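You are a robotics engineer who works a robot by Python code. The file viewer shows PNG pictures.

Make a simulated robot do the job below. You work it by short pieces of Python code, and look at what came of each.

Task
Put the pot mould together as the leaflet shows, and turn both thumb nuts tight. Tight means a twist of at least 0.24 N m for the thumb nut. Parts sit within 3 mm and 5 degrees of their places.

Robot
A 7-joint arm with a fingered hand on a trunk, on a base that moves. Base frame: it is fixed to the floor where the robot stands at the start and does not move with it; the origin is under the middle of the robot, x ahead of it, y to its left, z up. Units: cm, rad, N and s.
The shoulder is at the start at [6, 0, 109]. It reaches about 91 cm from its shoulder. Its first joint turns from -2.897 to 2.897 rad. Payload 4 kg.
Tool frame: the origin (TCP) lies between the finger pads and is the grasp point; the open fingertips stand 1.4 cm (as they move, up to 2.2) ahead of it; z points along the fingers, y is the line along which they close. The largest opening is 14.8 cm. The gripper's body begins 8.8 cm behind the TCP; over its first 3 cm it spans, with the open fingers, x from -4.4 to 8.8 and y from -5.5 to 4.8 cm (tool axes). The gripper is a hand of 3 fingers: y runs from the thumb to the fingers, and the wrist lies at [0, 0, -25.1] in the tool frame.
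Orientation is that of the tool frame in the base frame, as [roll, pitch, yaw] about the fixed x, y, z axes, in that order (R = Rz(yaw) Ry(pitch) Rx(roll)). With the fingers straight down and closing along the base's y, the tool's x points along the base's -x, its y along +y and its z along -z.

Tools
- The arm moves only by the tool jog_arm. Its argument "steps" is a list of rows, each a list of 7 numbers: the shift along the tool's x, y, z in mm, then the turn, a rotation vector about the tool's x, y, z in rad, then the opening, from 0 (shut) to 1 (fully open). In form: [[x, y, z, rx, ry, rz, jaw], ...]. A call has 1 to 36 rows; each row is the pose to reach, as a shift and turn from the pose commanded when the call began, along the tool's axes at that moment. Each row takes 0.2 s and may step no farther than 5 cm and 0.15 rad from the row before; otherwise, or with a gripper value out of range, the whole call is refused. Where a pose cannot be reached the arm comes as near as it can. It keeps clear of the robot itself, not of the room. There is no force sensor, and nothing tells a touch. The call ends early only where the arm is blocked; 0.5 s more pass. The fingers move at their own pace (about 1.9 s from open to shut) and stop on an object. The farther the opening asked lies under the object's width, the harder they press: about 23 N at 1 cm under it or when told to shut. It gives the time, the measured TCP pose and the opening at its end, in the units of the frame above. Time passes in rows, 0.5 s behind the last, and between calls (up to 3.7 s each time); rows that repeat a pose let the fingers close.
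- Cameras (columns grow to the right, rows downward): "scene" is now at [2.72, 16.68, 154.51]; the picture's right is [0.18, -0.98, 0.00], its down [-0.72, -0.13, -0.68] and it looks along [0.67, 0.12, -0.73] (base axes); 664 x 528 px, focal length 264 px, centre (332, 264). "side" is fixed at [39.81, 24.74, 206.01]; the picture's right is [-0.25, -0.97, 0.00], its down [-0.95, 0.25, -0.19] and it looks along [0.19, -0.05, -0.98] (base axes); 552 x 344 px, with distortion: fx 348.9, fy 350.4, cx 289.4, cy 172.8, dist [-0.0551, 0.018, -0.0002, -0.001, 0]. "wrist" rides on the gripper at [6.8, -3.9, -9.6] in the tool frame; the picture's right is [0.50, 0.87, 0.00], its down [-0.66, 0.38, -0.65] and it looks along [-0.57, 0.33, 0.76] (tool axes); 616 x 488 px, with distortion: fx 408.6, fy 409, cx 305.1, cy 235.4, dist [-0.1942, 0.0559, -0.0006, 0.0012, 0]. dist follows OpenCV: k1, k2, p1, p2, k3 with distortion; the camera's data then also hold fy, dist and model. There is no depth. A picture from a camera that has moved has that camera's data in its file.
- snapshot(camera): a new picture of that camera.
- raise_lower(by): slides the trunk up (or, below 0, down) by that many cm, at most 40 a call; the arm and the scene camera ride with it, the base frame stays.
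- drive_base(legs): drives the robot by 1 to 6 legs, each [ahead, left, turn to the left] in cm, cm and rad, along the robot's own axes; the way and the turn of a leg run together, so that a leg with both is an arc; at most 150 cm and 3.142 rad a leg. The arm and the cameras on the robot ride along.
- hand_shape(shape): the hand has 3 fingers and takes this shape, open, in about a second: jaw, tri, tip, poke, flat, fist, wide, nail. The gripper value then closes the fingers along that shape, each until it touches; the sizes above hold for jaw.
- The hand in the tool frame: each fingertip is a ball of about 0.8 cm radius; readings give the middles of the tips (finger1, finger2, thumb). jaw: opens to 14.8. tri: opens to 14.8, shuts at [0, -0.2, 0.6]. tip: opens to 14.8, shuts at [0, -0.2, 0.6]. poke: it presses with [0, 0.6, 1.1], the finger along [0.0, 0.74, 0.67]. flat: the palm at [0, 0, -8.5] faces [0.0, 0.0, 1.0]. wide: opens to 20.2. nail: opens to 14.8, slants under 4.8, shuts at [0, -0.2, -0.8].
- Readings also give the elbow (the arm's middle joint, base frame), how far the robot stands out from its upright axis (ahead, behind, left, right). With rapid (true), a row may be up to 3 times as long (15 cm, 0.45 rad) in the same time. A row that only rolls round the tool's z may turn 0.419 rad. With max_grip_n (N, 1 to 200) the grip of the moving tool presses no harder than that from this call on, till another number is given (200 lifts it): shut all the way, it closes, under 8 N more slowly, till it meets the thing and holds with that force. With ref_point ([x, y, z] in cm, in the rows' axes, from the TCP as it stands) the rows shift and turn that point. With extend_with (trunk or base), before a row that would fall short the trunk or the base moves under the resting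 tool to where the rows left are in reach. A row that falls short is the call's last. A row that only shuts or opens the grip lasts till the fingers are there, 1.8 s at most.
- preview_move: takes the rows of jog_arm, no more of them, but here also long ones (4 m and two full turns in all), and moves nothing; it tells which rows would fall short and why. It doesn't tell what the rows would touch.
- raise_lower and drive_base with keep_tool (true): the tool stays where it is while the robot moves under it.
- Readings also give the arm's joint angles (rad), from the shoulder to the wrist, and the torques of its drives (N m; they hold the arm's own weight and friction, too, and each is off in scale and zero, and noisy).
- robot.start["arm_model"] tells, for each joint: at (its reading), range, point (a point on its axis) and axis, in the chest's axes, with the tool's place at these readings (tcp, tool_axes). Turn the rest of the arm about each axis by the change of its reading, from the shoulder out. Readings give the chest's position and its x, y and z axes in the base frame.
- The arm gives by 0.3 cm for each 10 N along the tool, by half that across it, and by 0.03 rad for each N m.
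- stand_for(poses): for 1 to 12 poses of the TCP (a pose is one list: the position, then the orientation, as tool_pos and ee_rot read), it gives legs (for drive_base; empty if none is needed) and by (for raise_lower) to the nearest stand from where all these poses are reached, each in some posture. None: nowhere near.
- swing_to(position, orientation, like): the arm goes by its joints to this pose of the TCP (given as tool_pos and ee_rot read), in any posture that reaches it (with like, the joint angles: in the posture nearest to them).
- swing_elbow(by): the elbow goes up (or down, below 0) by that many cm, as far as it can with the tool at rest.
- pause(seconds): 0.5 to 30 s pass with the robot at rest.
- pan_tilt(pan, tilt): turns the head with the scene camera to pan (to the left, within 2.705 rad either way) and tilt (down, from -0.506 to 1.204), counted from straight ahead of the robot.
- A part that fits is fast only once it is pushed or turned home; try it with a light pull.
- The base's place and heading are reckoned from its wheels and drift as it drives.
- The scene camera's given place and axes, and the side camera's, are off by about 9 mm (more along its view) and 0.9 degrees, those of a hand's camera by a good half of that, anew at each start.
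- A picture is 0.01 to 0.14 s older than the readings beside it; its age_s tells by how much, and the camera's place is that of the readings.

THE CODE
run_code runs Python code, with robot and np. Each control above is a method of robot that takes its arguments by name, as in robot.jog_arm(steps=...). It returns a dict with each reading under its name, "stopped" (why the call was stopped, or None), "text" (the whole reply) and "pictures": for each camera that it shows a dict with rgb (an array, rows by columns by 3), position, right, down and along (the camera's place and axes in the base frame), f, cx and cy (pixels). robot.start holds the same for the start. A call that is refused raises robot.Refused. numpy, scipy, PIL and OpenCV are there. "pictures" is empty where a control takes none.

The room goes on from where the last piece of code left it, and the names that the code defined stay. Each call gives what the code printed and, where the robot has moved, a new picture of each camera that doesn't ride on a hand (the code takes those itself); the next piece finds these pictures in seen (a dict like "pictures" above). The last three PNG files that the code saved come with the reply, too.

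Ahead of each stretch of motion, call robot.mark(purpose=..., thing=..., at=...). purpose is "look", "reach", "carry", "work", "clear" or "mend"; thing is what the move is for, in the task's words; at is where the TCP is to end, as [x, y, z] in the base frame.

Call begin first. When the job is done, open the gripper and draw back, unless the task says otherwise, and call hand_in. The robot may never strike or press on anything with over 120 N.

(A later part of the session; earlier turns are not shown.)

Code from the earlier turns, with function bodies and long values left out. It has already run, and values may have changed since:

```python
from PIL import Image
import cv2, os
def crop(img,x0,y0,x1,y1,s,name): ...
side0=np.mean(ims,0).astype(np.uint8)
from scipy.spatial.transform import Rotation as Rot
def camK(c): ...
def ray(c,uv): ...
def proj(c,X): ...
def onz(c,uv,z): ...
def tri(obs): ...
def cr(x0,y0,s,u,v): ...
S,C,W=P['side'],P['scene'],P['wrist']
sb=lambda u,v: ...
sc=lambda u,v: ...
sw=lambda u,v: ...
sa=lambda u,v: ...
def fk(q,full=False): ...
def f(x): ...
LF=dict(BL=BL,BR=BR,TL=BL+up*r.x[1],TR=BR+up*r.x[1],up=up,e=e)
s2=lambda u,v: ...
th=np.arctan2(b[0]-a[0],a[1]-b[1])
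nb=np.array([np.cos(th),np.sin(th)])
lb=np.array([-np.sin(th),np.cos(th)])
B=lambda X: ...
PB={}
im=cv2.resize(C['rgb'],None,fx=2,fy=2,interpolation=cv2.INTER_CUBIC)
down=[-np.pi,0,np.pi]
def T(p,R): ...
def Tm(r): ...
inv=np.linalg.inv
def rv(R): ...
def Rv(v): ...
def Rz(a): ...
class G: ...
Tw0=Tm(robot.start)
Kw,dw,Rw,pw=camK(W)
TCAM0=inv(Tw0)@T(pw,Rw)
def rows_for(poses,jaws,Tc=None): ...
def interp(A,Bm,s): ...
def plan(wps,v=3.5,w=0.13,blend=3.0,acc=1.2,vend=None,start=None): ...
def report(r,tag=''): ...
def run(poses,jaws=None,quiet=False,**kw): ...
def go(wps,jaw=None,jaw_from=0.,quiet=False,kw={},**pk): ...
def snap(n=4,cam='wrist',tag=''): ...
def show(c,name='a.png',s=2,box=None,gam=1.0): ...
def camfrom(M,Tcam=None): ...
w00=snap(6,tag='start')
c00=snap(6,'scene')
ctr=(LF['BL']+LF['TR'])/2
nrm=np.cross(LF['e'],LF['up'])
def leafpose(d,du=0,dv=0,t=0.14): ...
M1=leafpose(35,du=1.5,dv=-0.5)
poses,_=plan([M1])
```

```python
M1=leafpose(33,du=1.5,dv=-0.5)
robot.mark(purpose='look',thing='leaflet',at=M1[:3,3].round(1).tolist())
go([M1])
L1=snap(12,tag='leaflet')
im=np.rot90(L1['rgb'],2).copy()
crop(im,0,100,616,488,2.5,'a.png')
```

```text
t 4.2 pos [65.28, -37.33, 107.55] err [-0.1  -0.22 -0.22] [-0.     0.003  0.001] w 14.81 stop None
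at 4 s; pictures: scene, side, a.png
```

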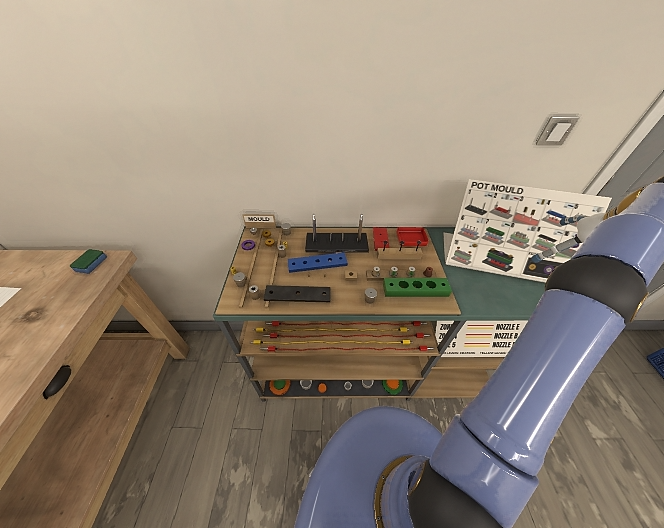

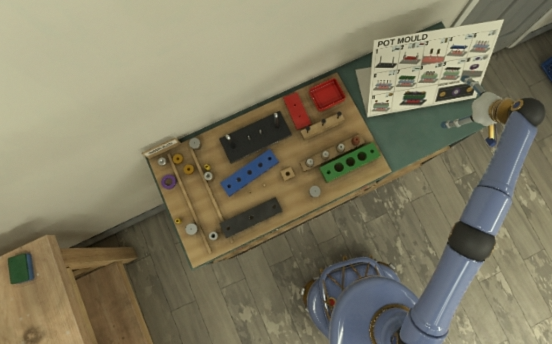

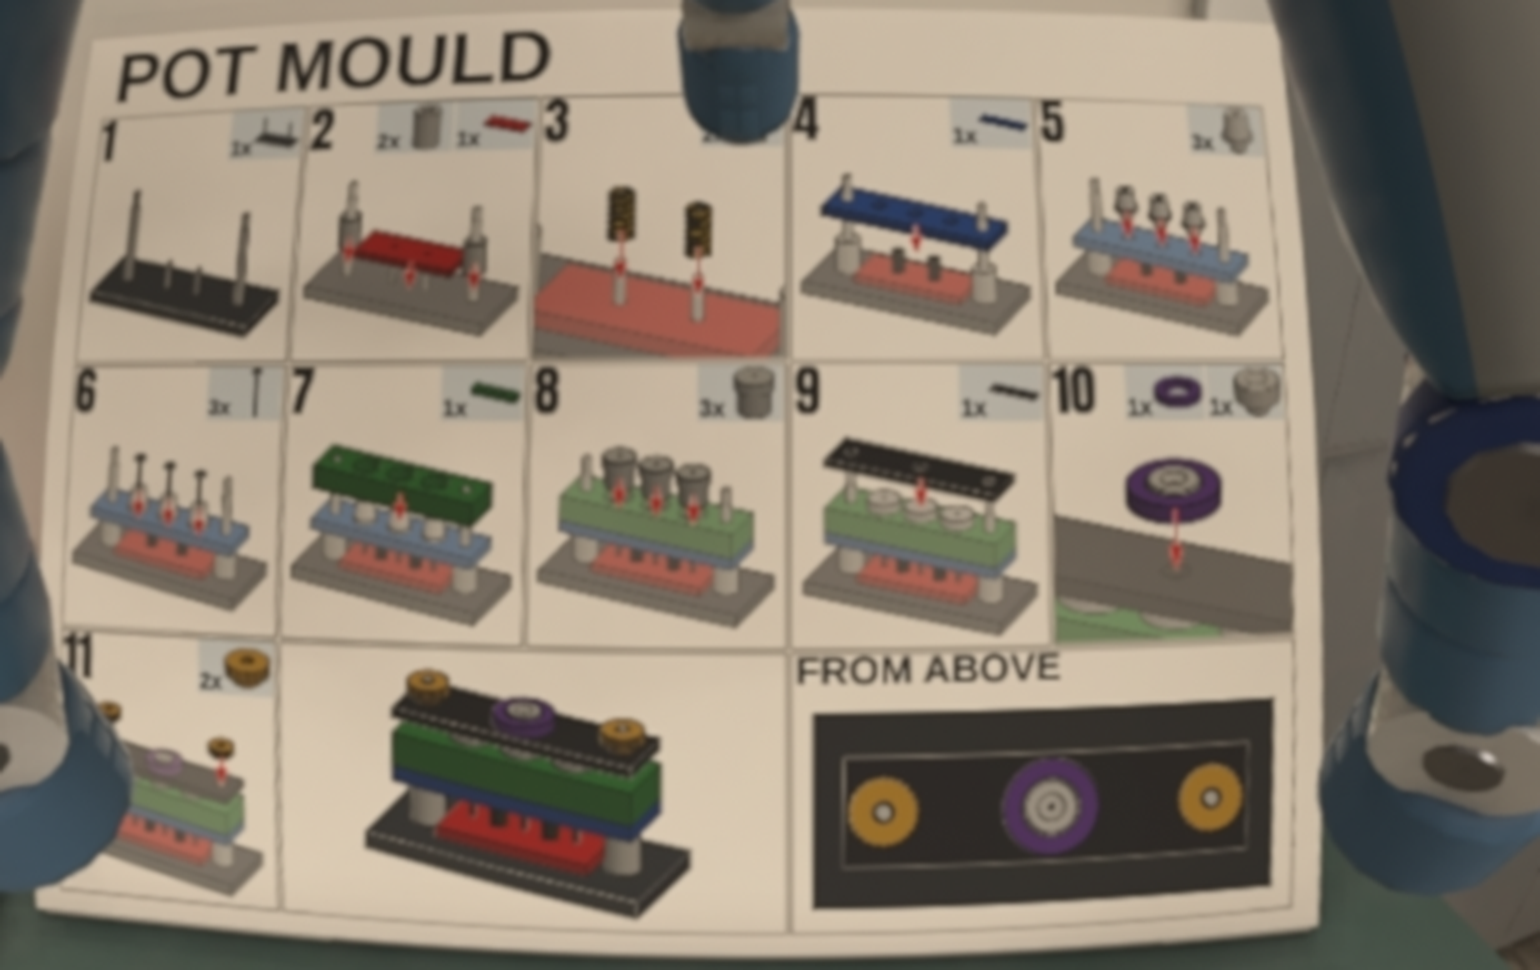

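```python
def sharpen(f,s,sig=0.9,it=15):
    f=cv2.resize(f.astype(np.float32),None,fx=2,fy=2,interpolation=cv2.INTER_CUBIC).clip(1,255)
    e=f.copy()
    for i in range(it):
        e*=cv2.GaussianBlur(f/(cv2.GaussianBlur(e,(0,0),sig*2)+1e-3),(0,0),sig*2)
    return cv2.resize(e,None,fx=s/2,fy=s/2,interpolation=cv2.INTER_CUBIC).clip(0,255)
F=np.rot90(snap(40)['f32'],2).copy()
Image.fromarray(sharpen(F[135:360,20:320],5).astype(np.uint8)).save('a.png')
Image.fromarray(sharpen(F[135:360,210:530],5).astype(np.uint8)).save('b.png')
Image.fromarray(sharpen(F[350:480,10:530],3).astype(np.uint8)).save('c.png')
c01=snap(8,'scene');s01=snap(8,'side')
```

```text
at 4 s; pictures: a.png, b.png, c.png
```

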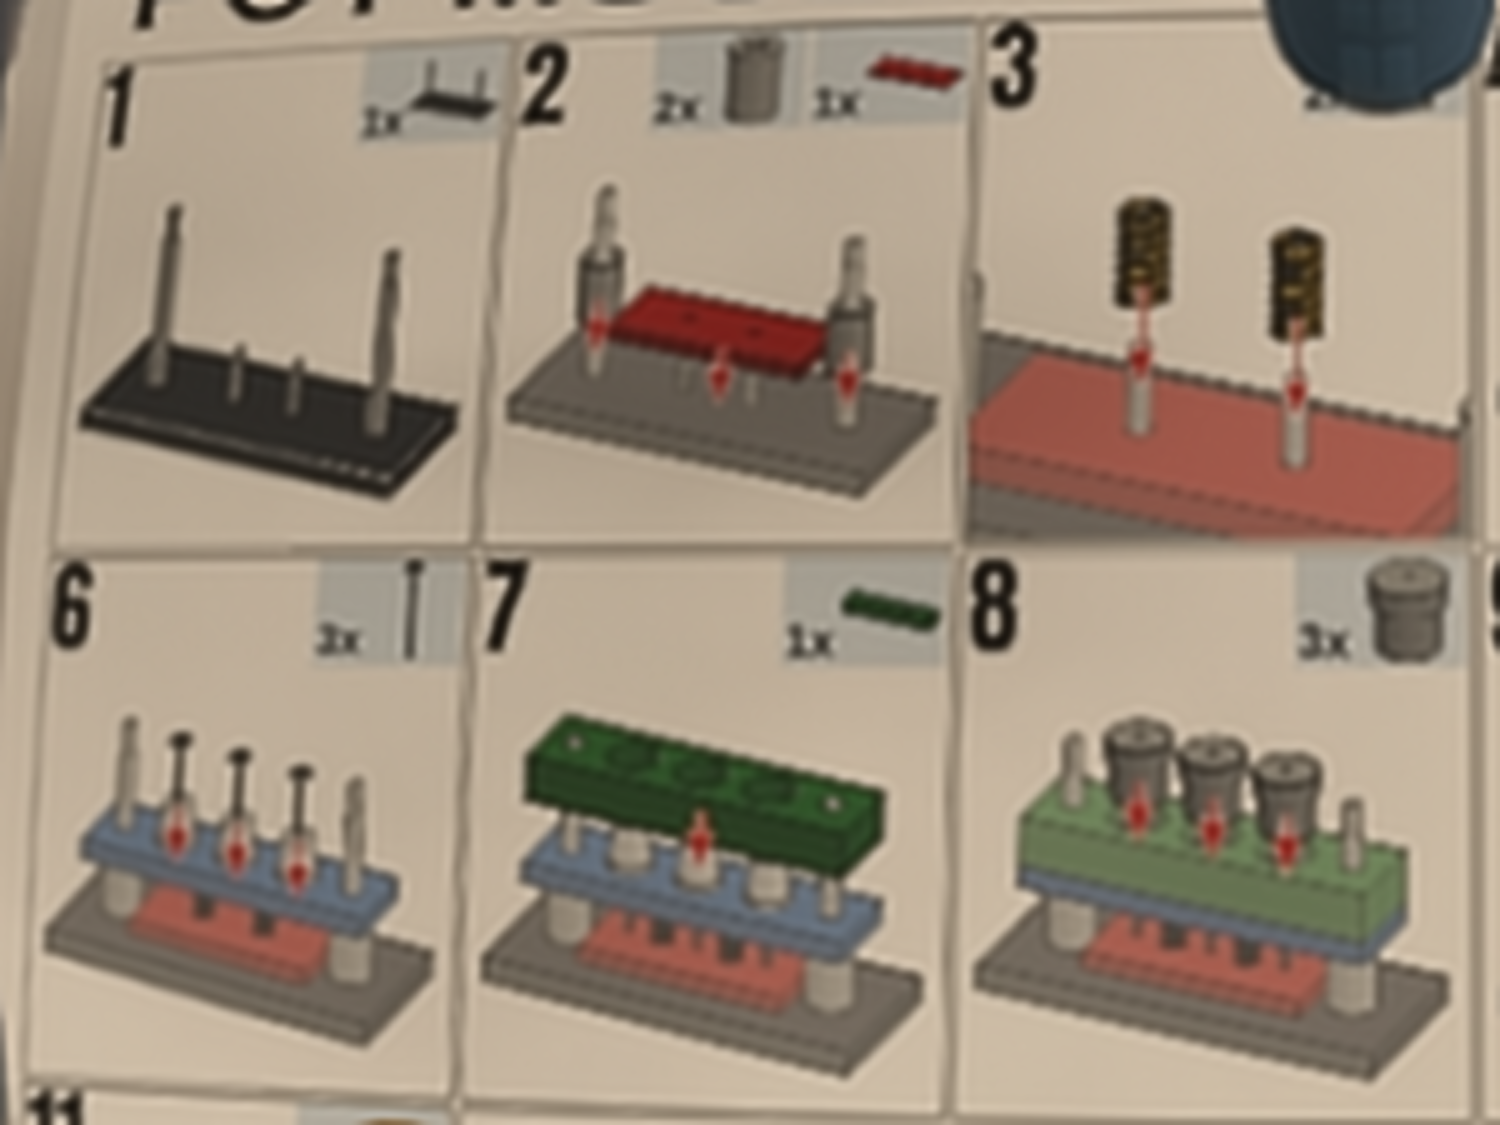

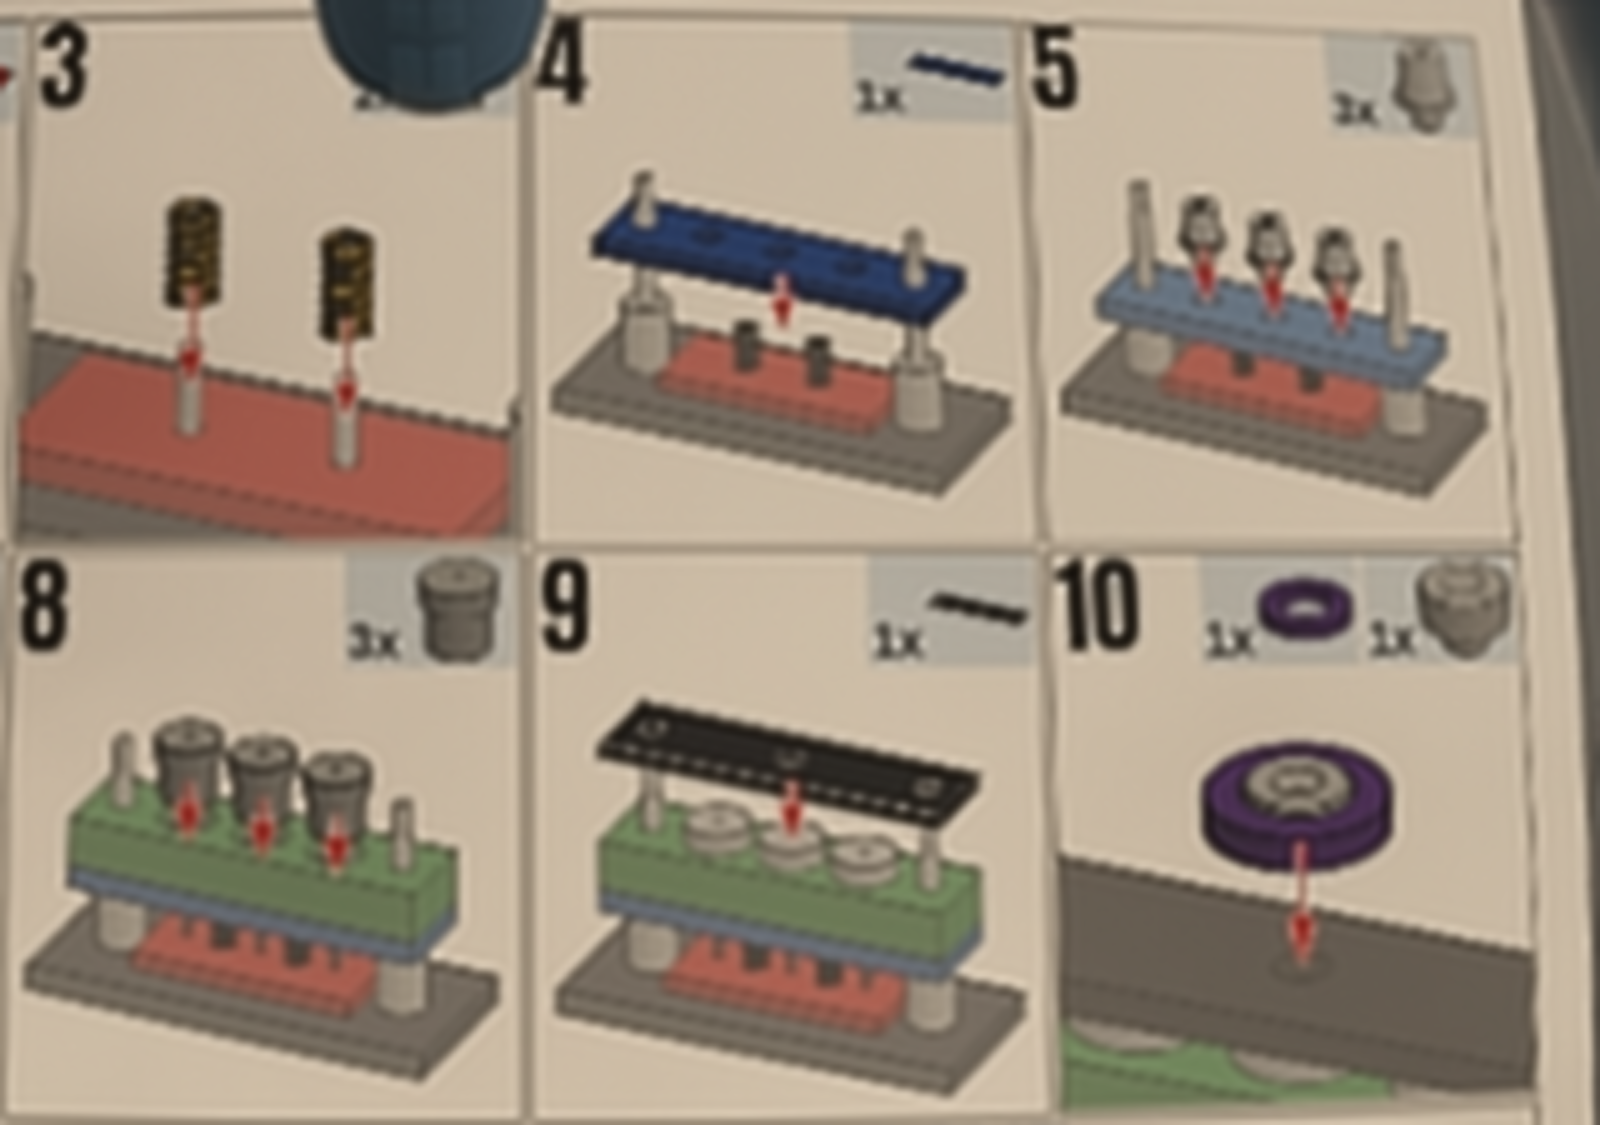

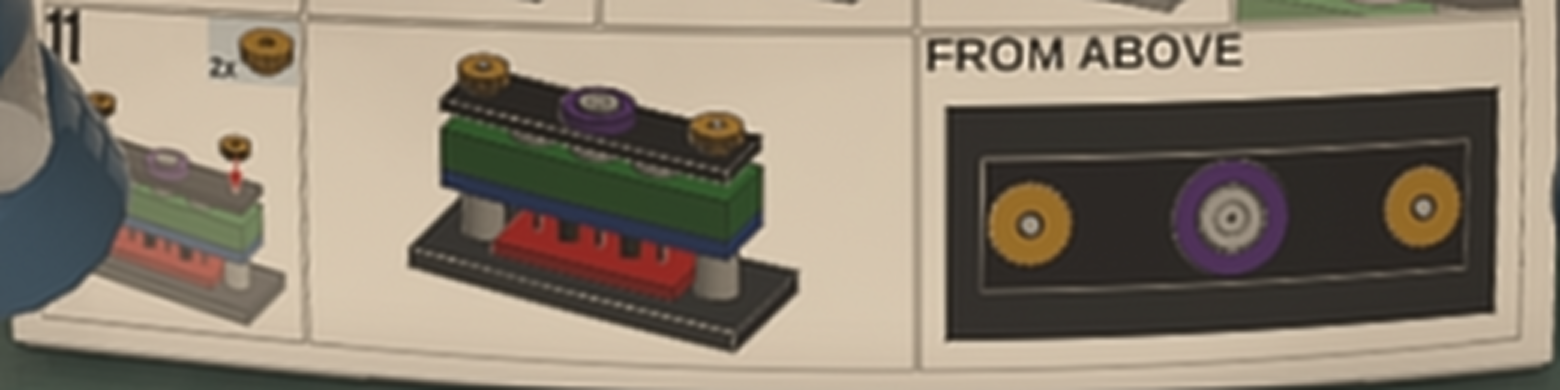

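```python
Image.fromarray(sharpen(c01['f32'][205:320,212:345],10,0.45,6).astype(np.uint8)).save('a.png')
Image.fromarray(sharpen(c01['f32'][205:320,335:468],10,0.45,6).astype(np.uint8)).save('b.png')
F=np.rot90(w00['f32'],2).copy()
Image.fromarray(sharpen(F[80:400,20:580],2.8,0.8,10).astype(np.uint8)).save('c.png')
print(G.last['text'])
```

```text
time_s: 4.2
tool_pos: [65.28, -37.33, 107.55]
ee_rot: [2.904, 0.39, 2.506]
grip_width: 14.81
shape: jaw
fingertips: [[7.03, 4.06, 0.58], [-7.14, 4.06, 0.58], [0.04, -8.27, 0.69]]
joint angles: [0.496, 0.895, -0.412, 0.74, 0.625, 1.21, -1.812]
joint torques: [-0.76, -14.9, -1.07, -9.22, 0.28, -0.54, -0.11]
elbow: [30.01, -14.98, 127.85]
joints allow a turn about the tool's z of: [4.887, -1.222]
trunk travel left (down, up): [-52.5, 6.5]
robot x, y, heading: [0.13, -0.02, -0.004]
stands out: [74.1, 28.5, 33.8, 45.3]
chest position: [0.02, 0.03, 108.95]
chest axes: [[1.0, 0.0, -0.0001], [0.0, 1.0, 0.0002], [0.0001, -0.0002, 1.0]]
head pan, tilt: [0.178, 0.817]
at 4 s; pictures: a.png, b.png, c.png
```

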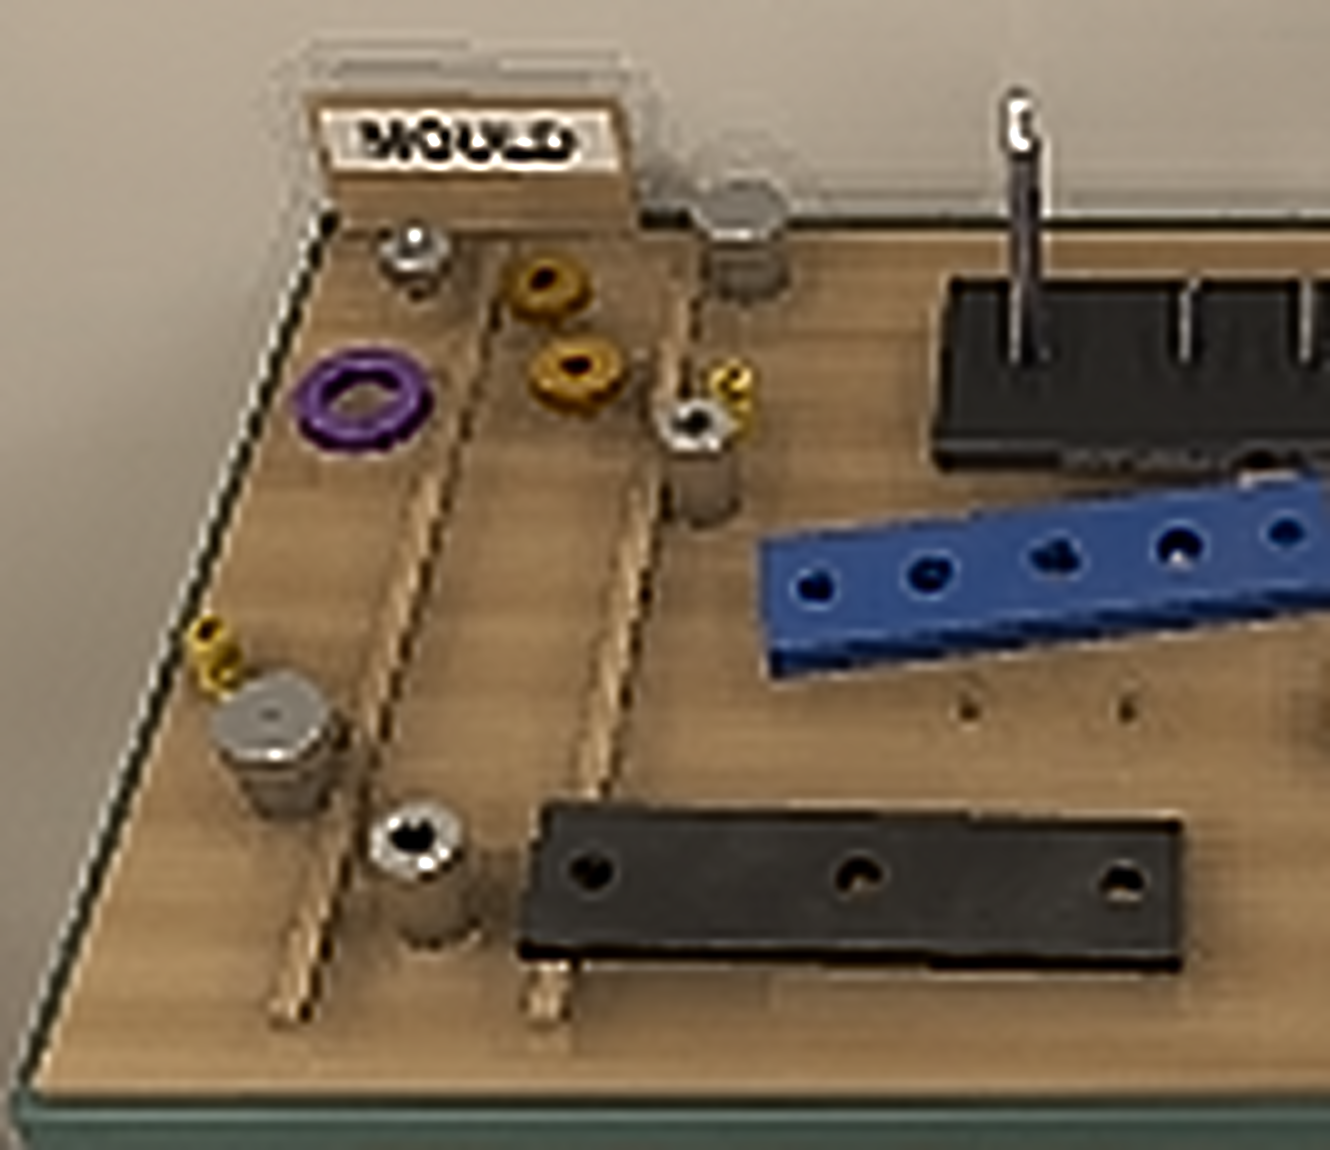

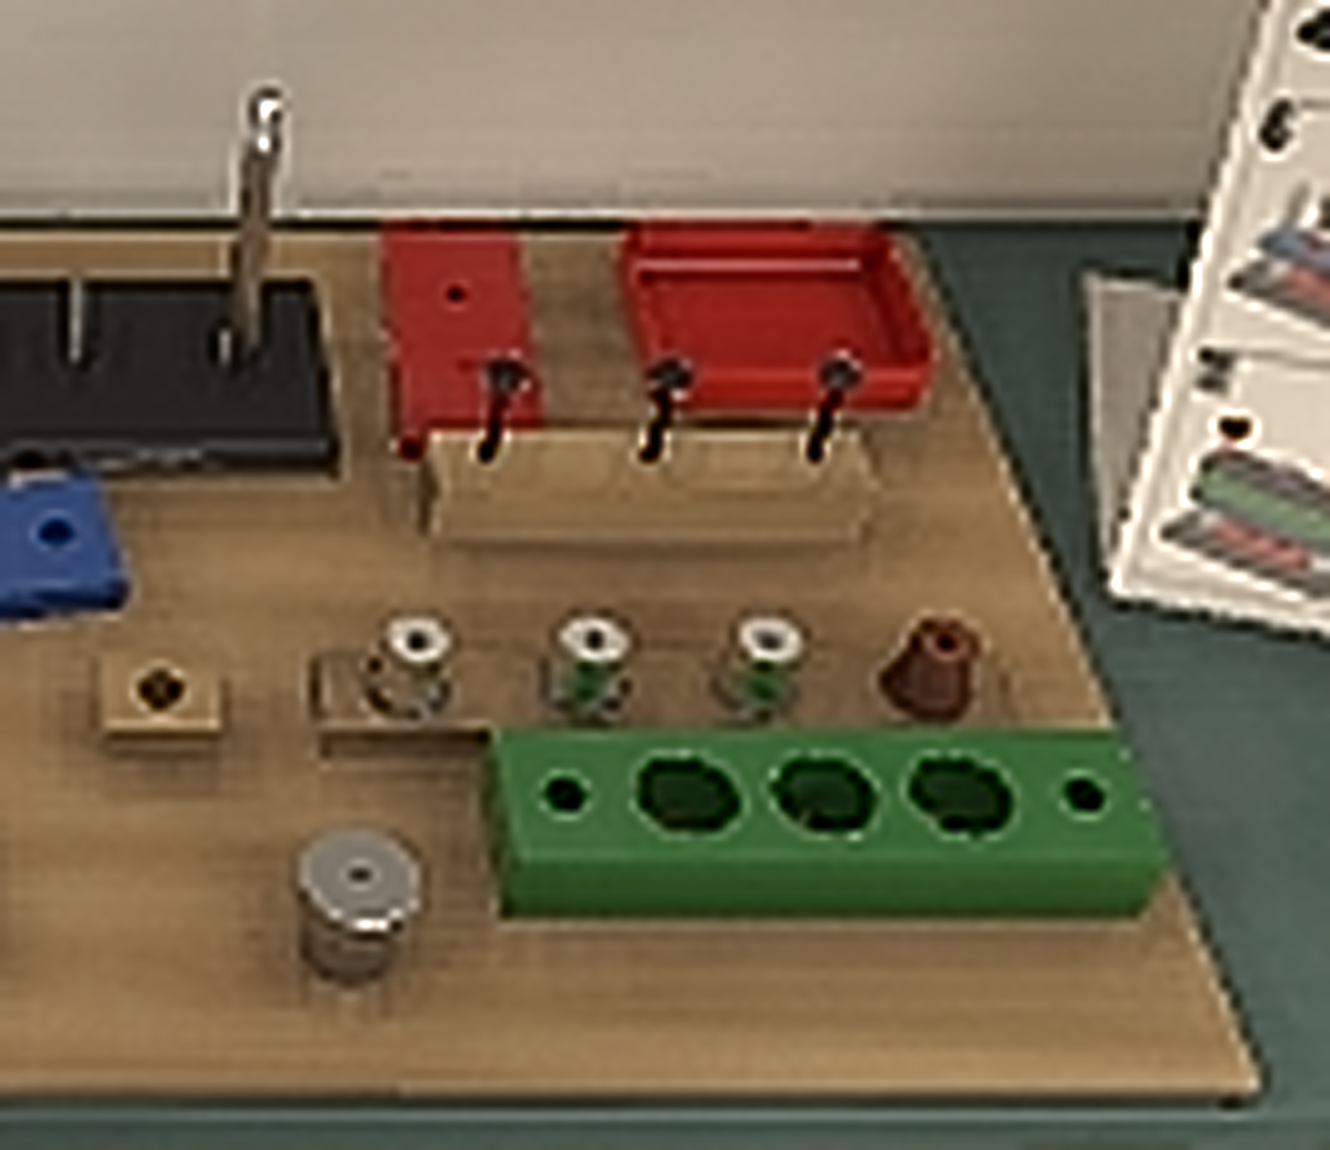

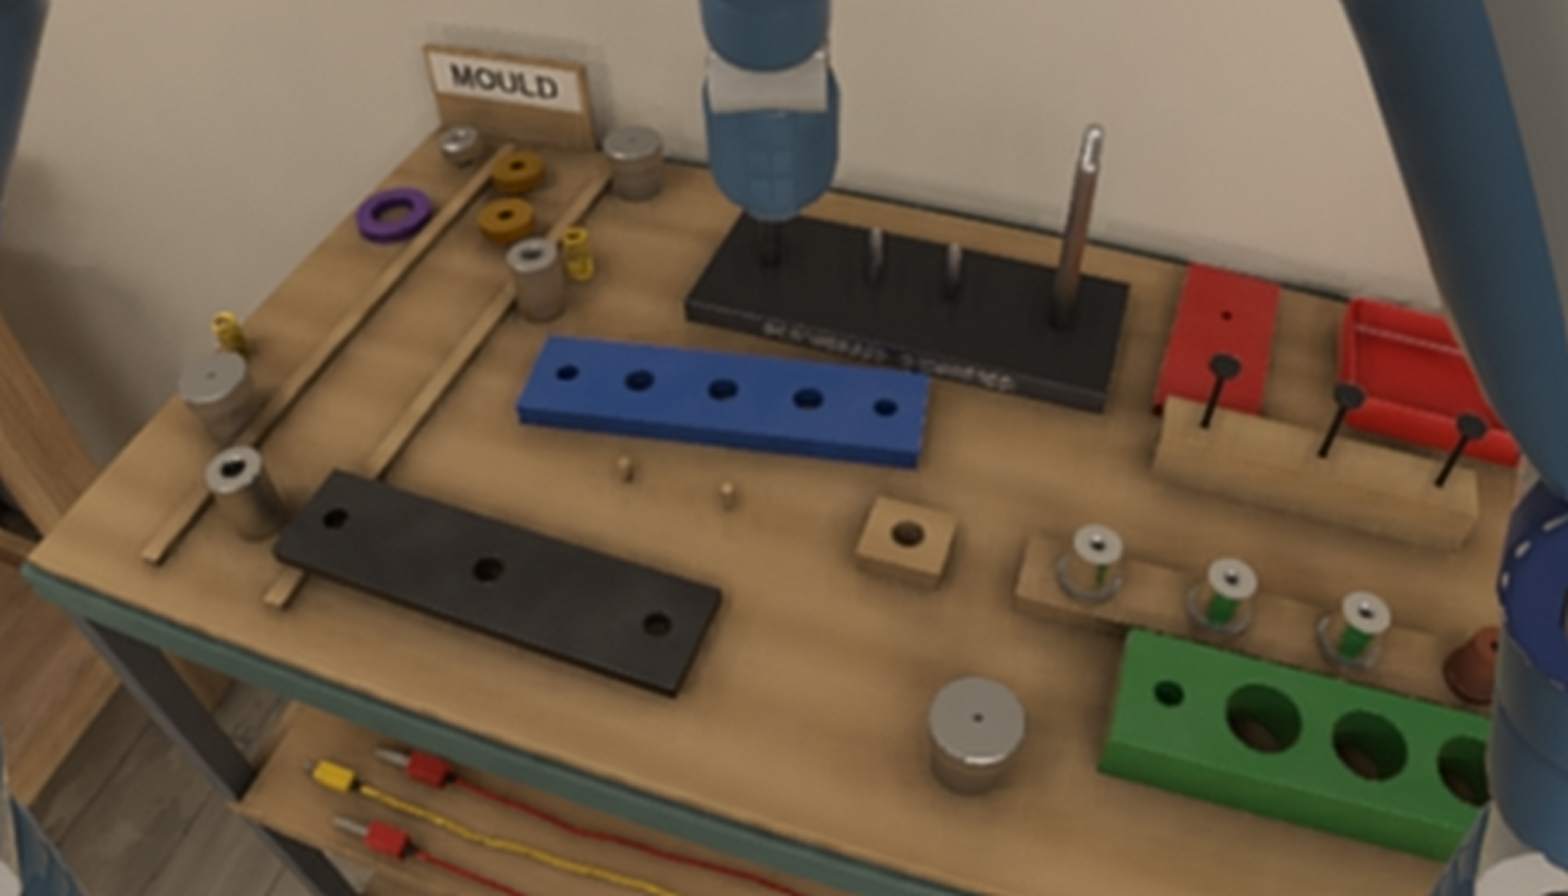

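```python
crop(c01['rgb'],130,200,290,370,7,'a.png')
crop(s01['rgb'],40,120,200,280,7,'b.png')
Image.fromarray(np.hstack([cv2.resize(c00['rgb'][150:310,340:470],None,fx=6,fy=6,interpolation=cv2.INTER_CUBIC),cv2.resize(s01['rgb'][50:170,425:545],None,fx=8,fy=8,interpolation=cv2.INTER_CUBIC)])).save('c.png')
```

```text
at 4 s; pictures: a.png, b.png, c.png
```

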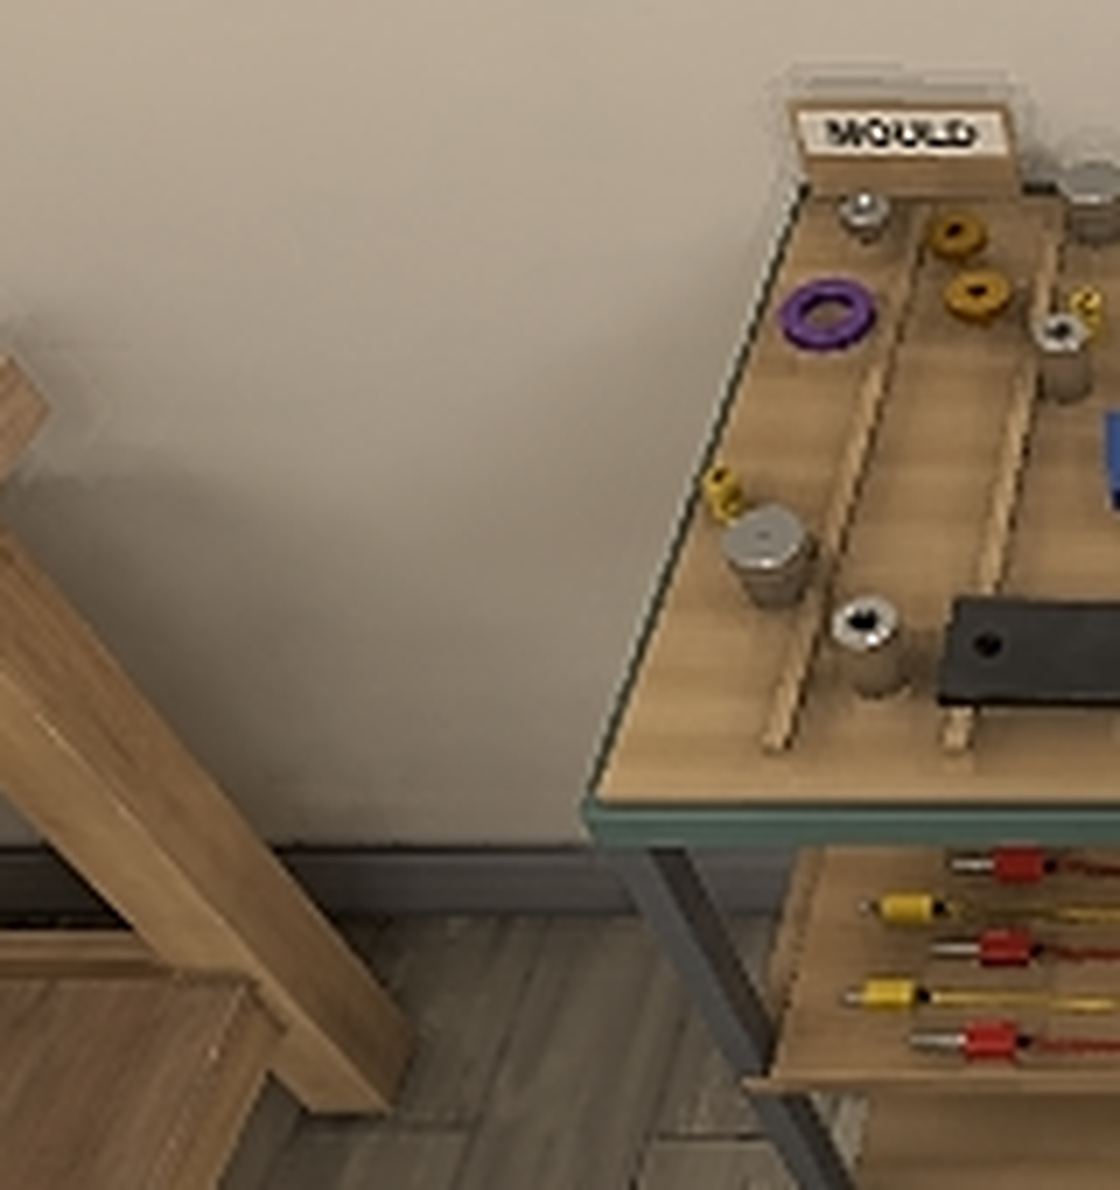

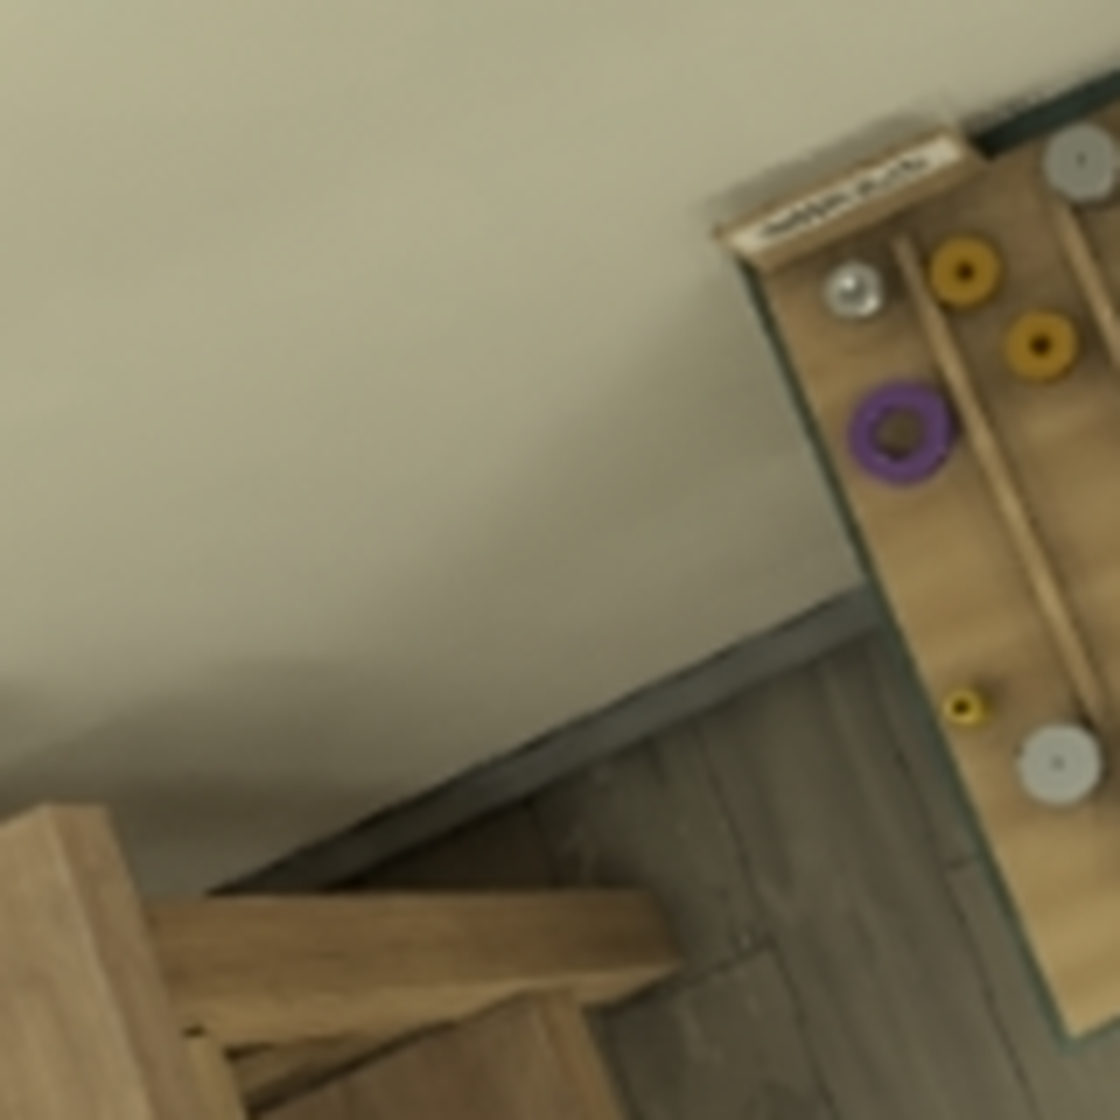

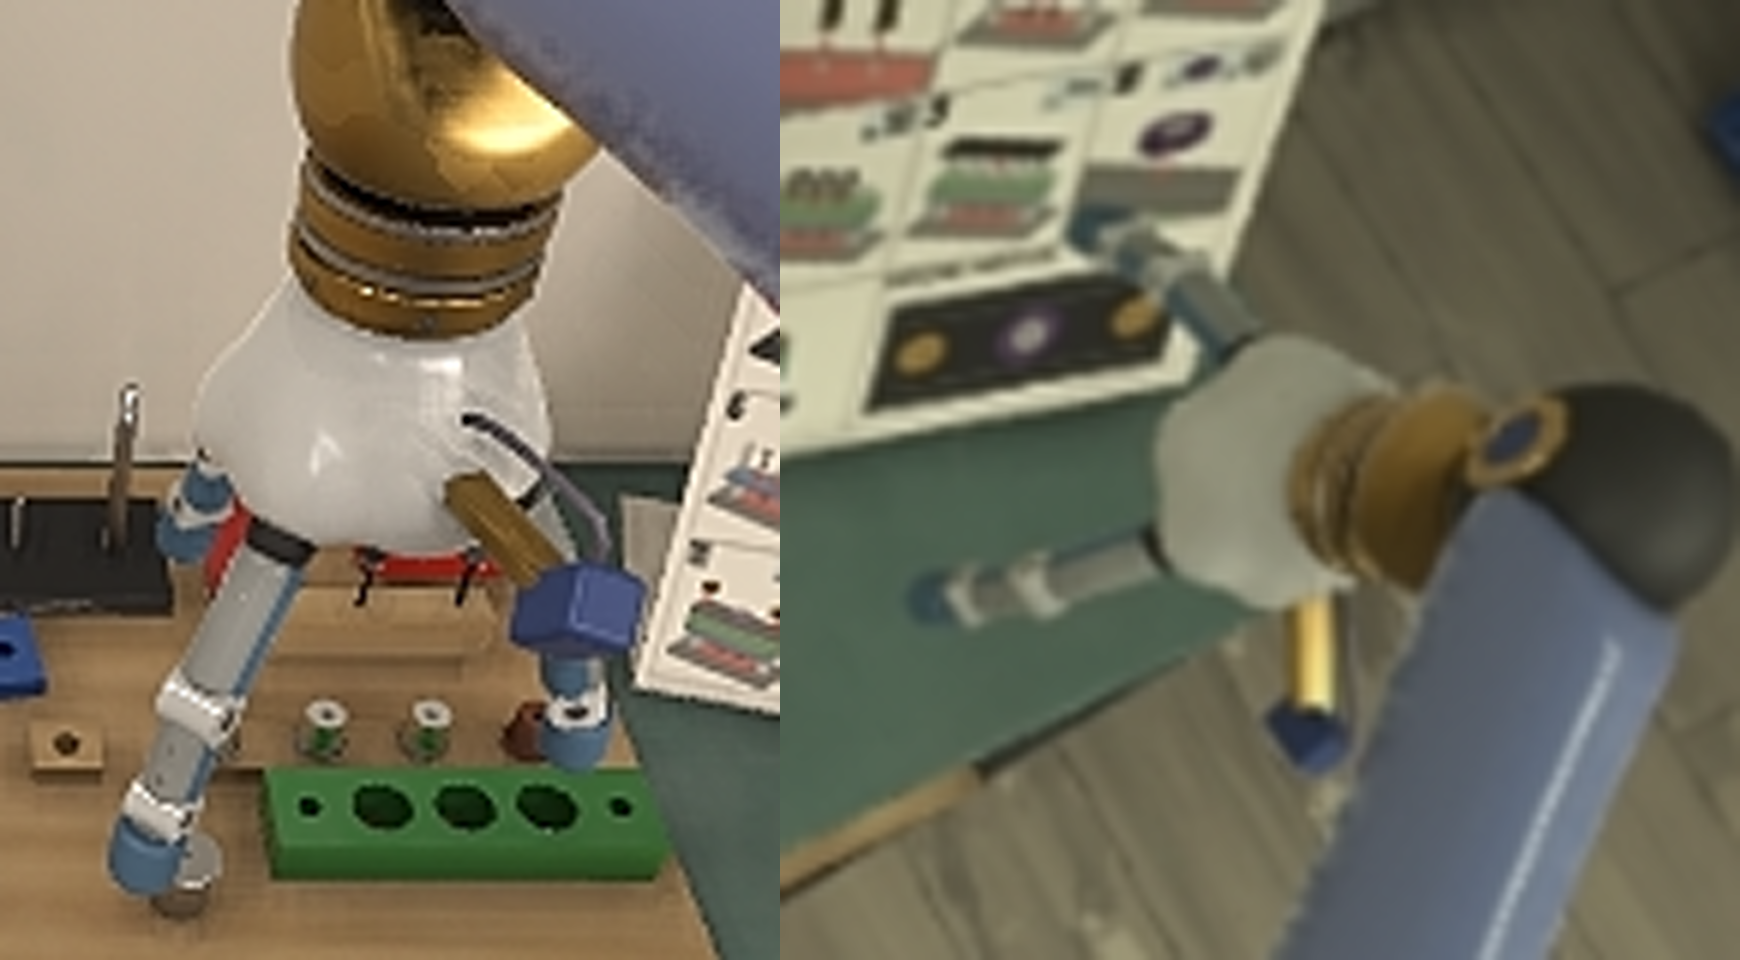

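```python
for uv in [(400,917),(600,913),(750,910)]: print('skirt foot scene',B(onz(C,cr(130,200,7,*uv),0)))
for uv in [(400,862),(650,745),(870,632)]: print('skirt foot side',B(onz(S,cr(40,120,7,*uv),0)))
print('table back corner',B(tri([(C,cr(130,200,7,803,187)),(S,cr(40,120,7,733,256))])[0]))
print('sign top',B(tri([(C,cr(130,200,7,790,101)),(S,cr(40,120,7,712,233))])[0]),B(tri([(C,cr(130,200,7,1008,101)),(S,cr(40,120,7,948,127))])[0]))
print('sign foot',B(tri([(C,cr(130,200,7,815,198)),(S,cr(40,120,7,765,270))])[0]))
RD=np.diag([-1.,1,-1])
stand=np.array([22.3,20.0]);sx,sy=nb*stand[0]+lb*stand[1];print(sx,sy,th)
```

```text
skirt foot scene [ 94.4 107.7   0. ]
skirt foot scene [94.3 89.3  0. ]
skirt foot scene [94.2 75.4  0. ]
skirt foot side [ 93.2 118.1   0. ]
skirt foot side [92.9 95.3  0. ]
skirt foot side [93.4 74.7  0. ]
table back corner [94.  49.8 85. ]
sign top [92.5 48.4 92.3] [92.3 36.1 92.2]
sign foot [92.4 48.6 85.4]
17.73847090720274 24.13786755026885 0.20596338604412617
at 4 s; pictures: none, as the robot has not moved
```

```python
for uv in [(330,267),(350,258),(372,259),(390,267),(305,295)]:
    print(uv,[onz(S,uv,z).round(1) for z in (10,25)])
MA=T([33.7,-9,110],Rz(np.radians(-30))@RD)
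poses,_=plan([MA]);print(len(poses));print(robot.preview_move(steps=rows_for(poses,[1]*len(poses)))['text'])
robot.mark(purpose='clear',thing='leaflet',at=MA[:3,3].round(1).tolist())
go([MA]);print(G.last['text'])
wA0=snap(8,tag='before drive');sA0=snap(4,'side');cA0=snap(4,'scene')
Image.fromarray(sharpen(np.rot90(wA0['f32'],2),2.4,0.8,8).astype(np.uint8)).save('a.png')
```

```text
(330, 267) [array([21.1,  6.6, 10. ]), array([22.6,  8. , 25. ])]
(350, 258) [array([22.9, -5.3, 10. ]), array([24.2, -3. , 25. ])]
(372, 259) [array([ 19.3, -16.9,  10. ]), array([ 20.9, -13.7,  25. ])]
(390, 267) [array([ 12.7, -25.3,  10. ]), array([ 14.7, -21.4,  25. ])]
(305, 295) [array([10.4, 23.6, 10. ]), array([12.6, 23.7, 25. ])]
15
every row is in reach
fingertips at the last pose, as now bent (base frame): [[29.7, -1.9, 109.4], [41.9, -9.0, 109.4], [29.7, -16.1, 109.4]]
 t 7.8 pos [33.78, -8.93, 109.96] err [ 0.08  0.07 -0.04] [ 0.003 -0.003 -0.004] w 14.81 stop None
time_s: 7.8
tool_pos: [33.78, -8.93, 109.96]
ee_rot: [3.137, 0.001, 2.614]
grip_width: 14.81
shape: jaw
fingertips: [[7.03, 4.06, 0.58], [-7.14, 4.06, 0.58], [0.04, -8.27, 0.69]]
joint angles: [-0.141, -0.199, -0.394, 2.105, -0.079, 1.22, -1.264]
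joint torques: [-0.59, -2.24, 0.89, -9.29, -0.12, -0.09, -0.08]
elbow: [3.06, -1.83, 142.68]
joints allow a turn about the tool's z of: [4.363, -2.793]
trunk travel left (down, up): [-52.5, 6.5]
robot x, y, heading: [0.13, -0.02, -0.004]
stands out: [42.9, 28.5, 33.8, 26.1]
chest position: [0.03, 0.05, 109.01]
chest axes: [[1.0, 0.0, -0.0002], [0.0, 1.0, 0.0], [0.0002, 0.0, 1.0]]
head pan, tilt: [0.178, 0.817]
at 8 s; pictures: scene, side, a.png
```

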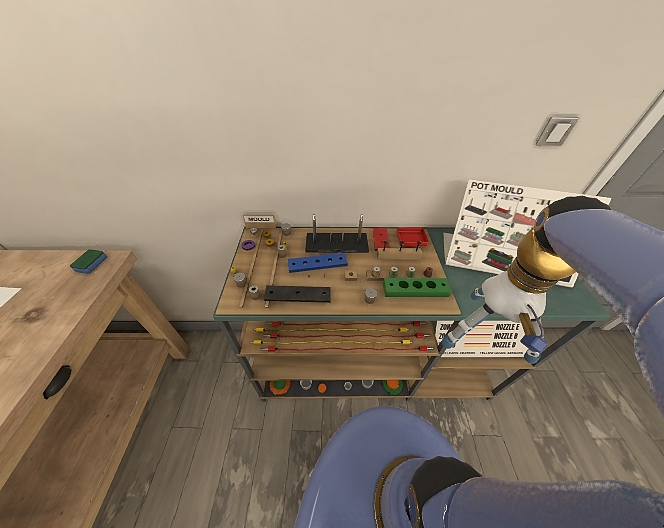

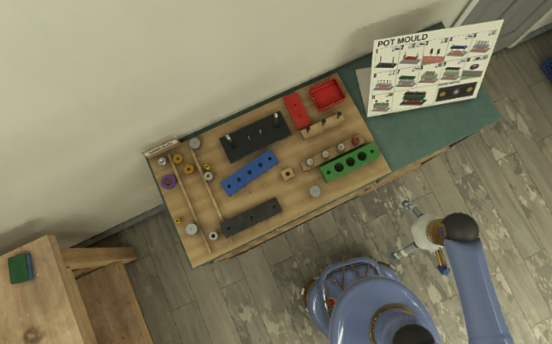

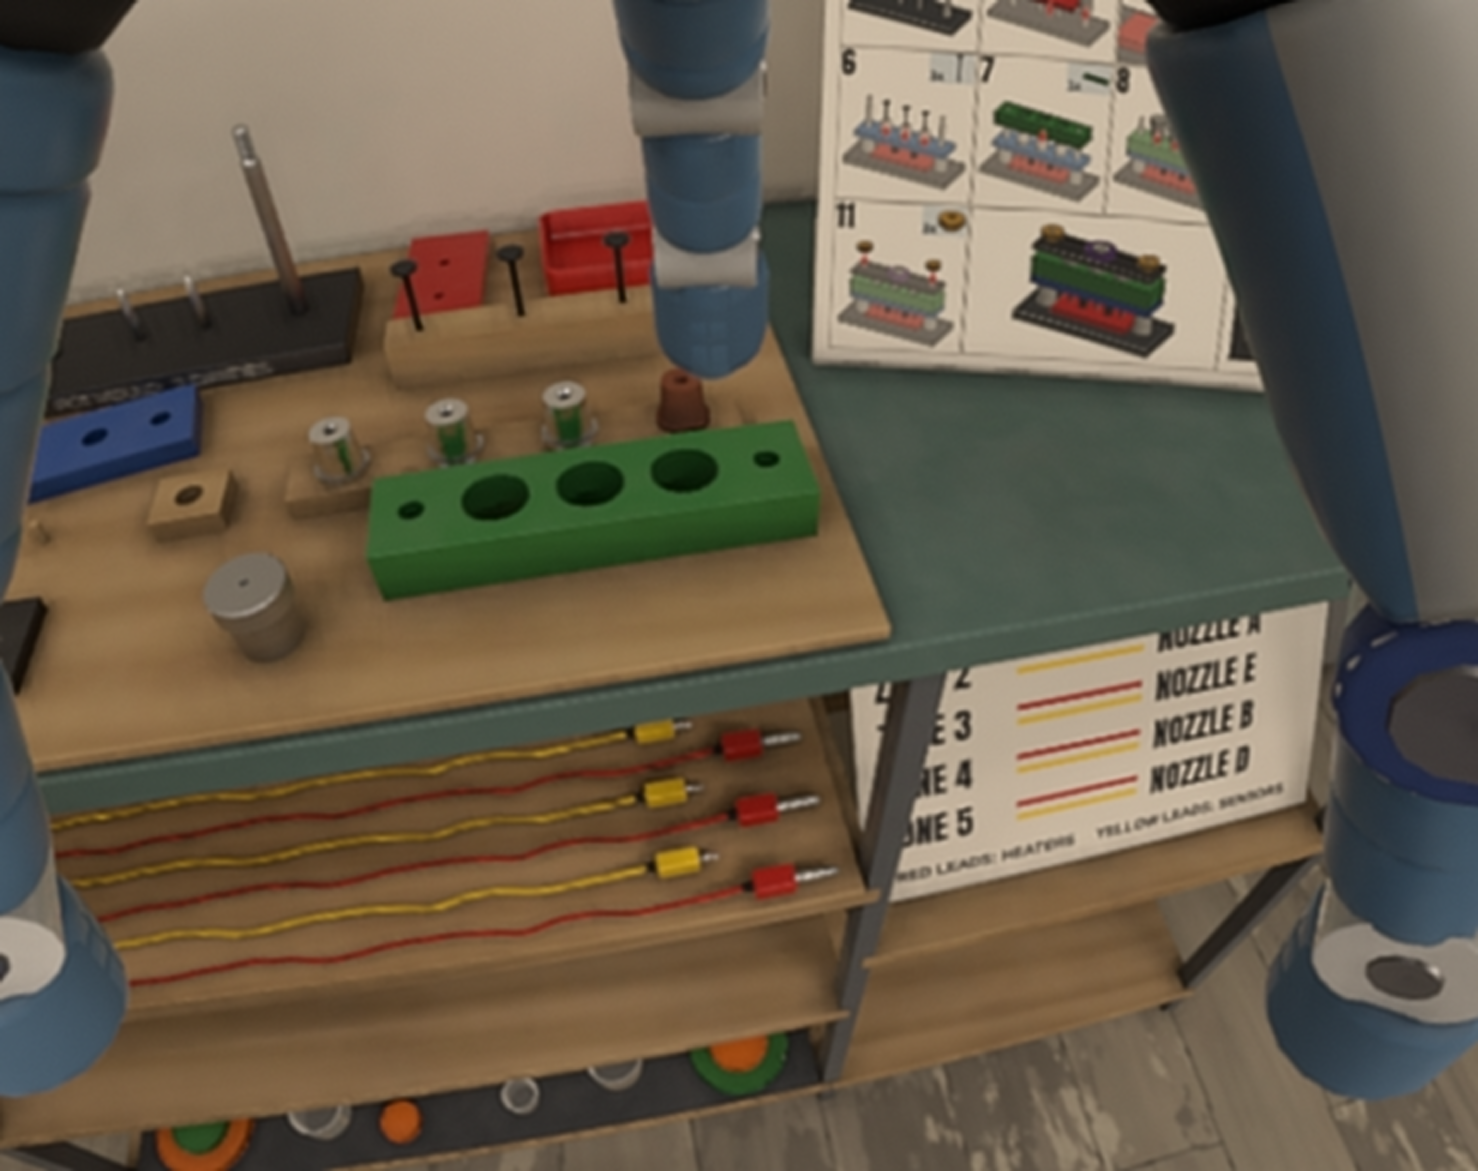

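```python
stand=np.array([22.7,20.5]);sxy=nb*stand[0]+lb*stand[1]
V=np.array([[np.sin(th),-(1-np.cos(th))],[1-np.cos(th),np.sin(th)]])/th
al=np.linalg.solve(V,sxy);print(sxy,al)
RB=T([0,0,0],Rz(th))
tgt=T([*sxy,0],Rz(th))@MA
robot.mark(purpose='reach',thing='spacer',at=tgt[:3,3].round(1).tolist())
r=robot.drive_base(legs=[[float(al[0]),float(al[1]),float(th)]]);print(r['text']);G.last=r
```

```text
[18.028 24.709] [20.509 22.765]
time_s: 10.0
tool_pos: [52.77, 22.9, 110.0]
ee_rot: [-3.14, -0.002, 2.823]
grip_width: 14.81
shape: jaw
fingertips: [[7.03, 4.06, 0.58], [-7.14, 4.06, 0.58], [0.04, -8.27, 0.69]]
joint angles: [-0.143, -0.195, -0.393, 2.103, -0.08, 1.222, -1.262]
joint torques: [-0.24, -2.34, 0.64, -8.84, -0.16, -0.06, -0.06]
elbow: [21.06, 23.47, 142.86]
trunk travel left (down, up): [-52.5, 6.5]
robot x, y, heading: [17.62, 24.79, 0.207]
stands out: [42.9, 31.4, 33.9, 29.0]
chest position: [17.82, 24.85, 109.09]
chest axes: [[0.9787, 0.2052, -0.0002], [-0.2052, 0.9787, -0.0004], [0.0001, 0.0004, 1.0]]
head pan, tilt: [0.178, 0.817]
at 10 s; pictures: scene, side
```

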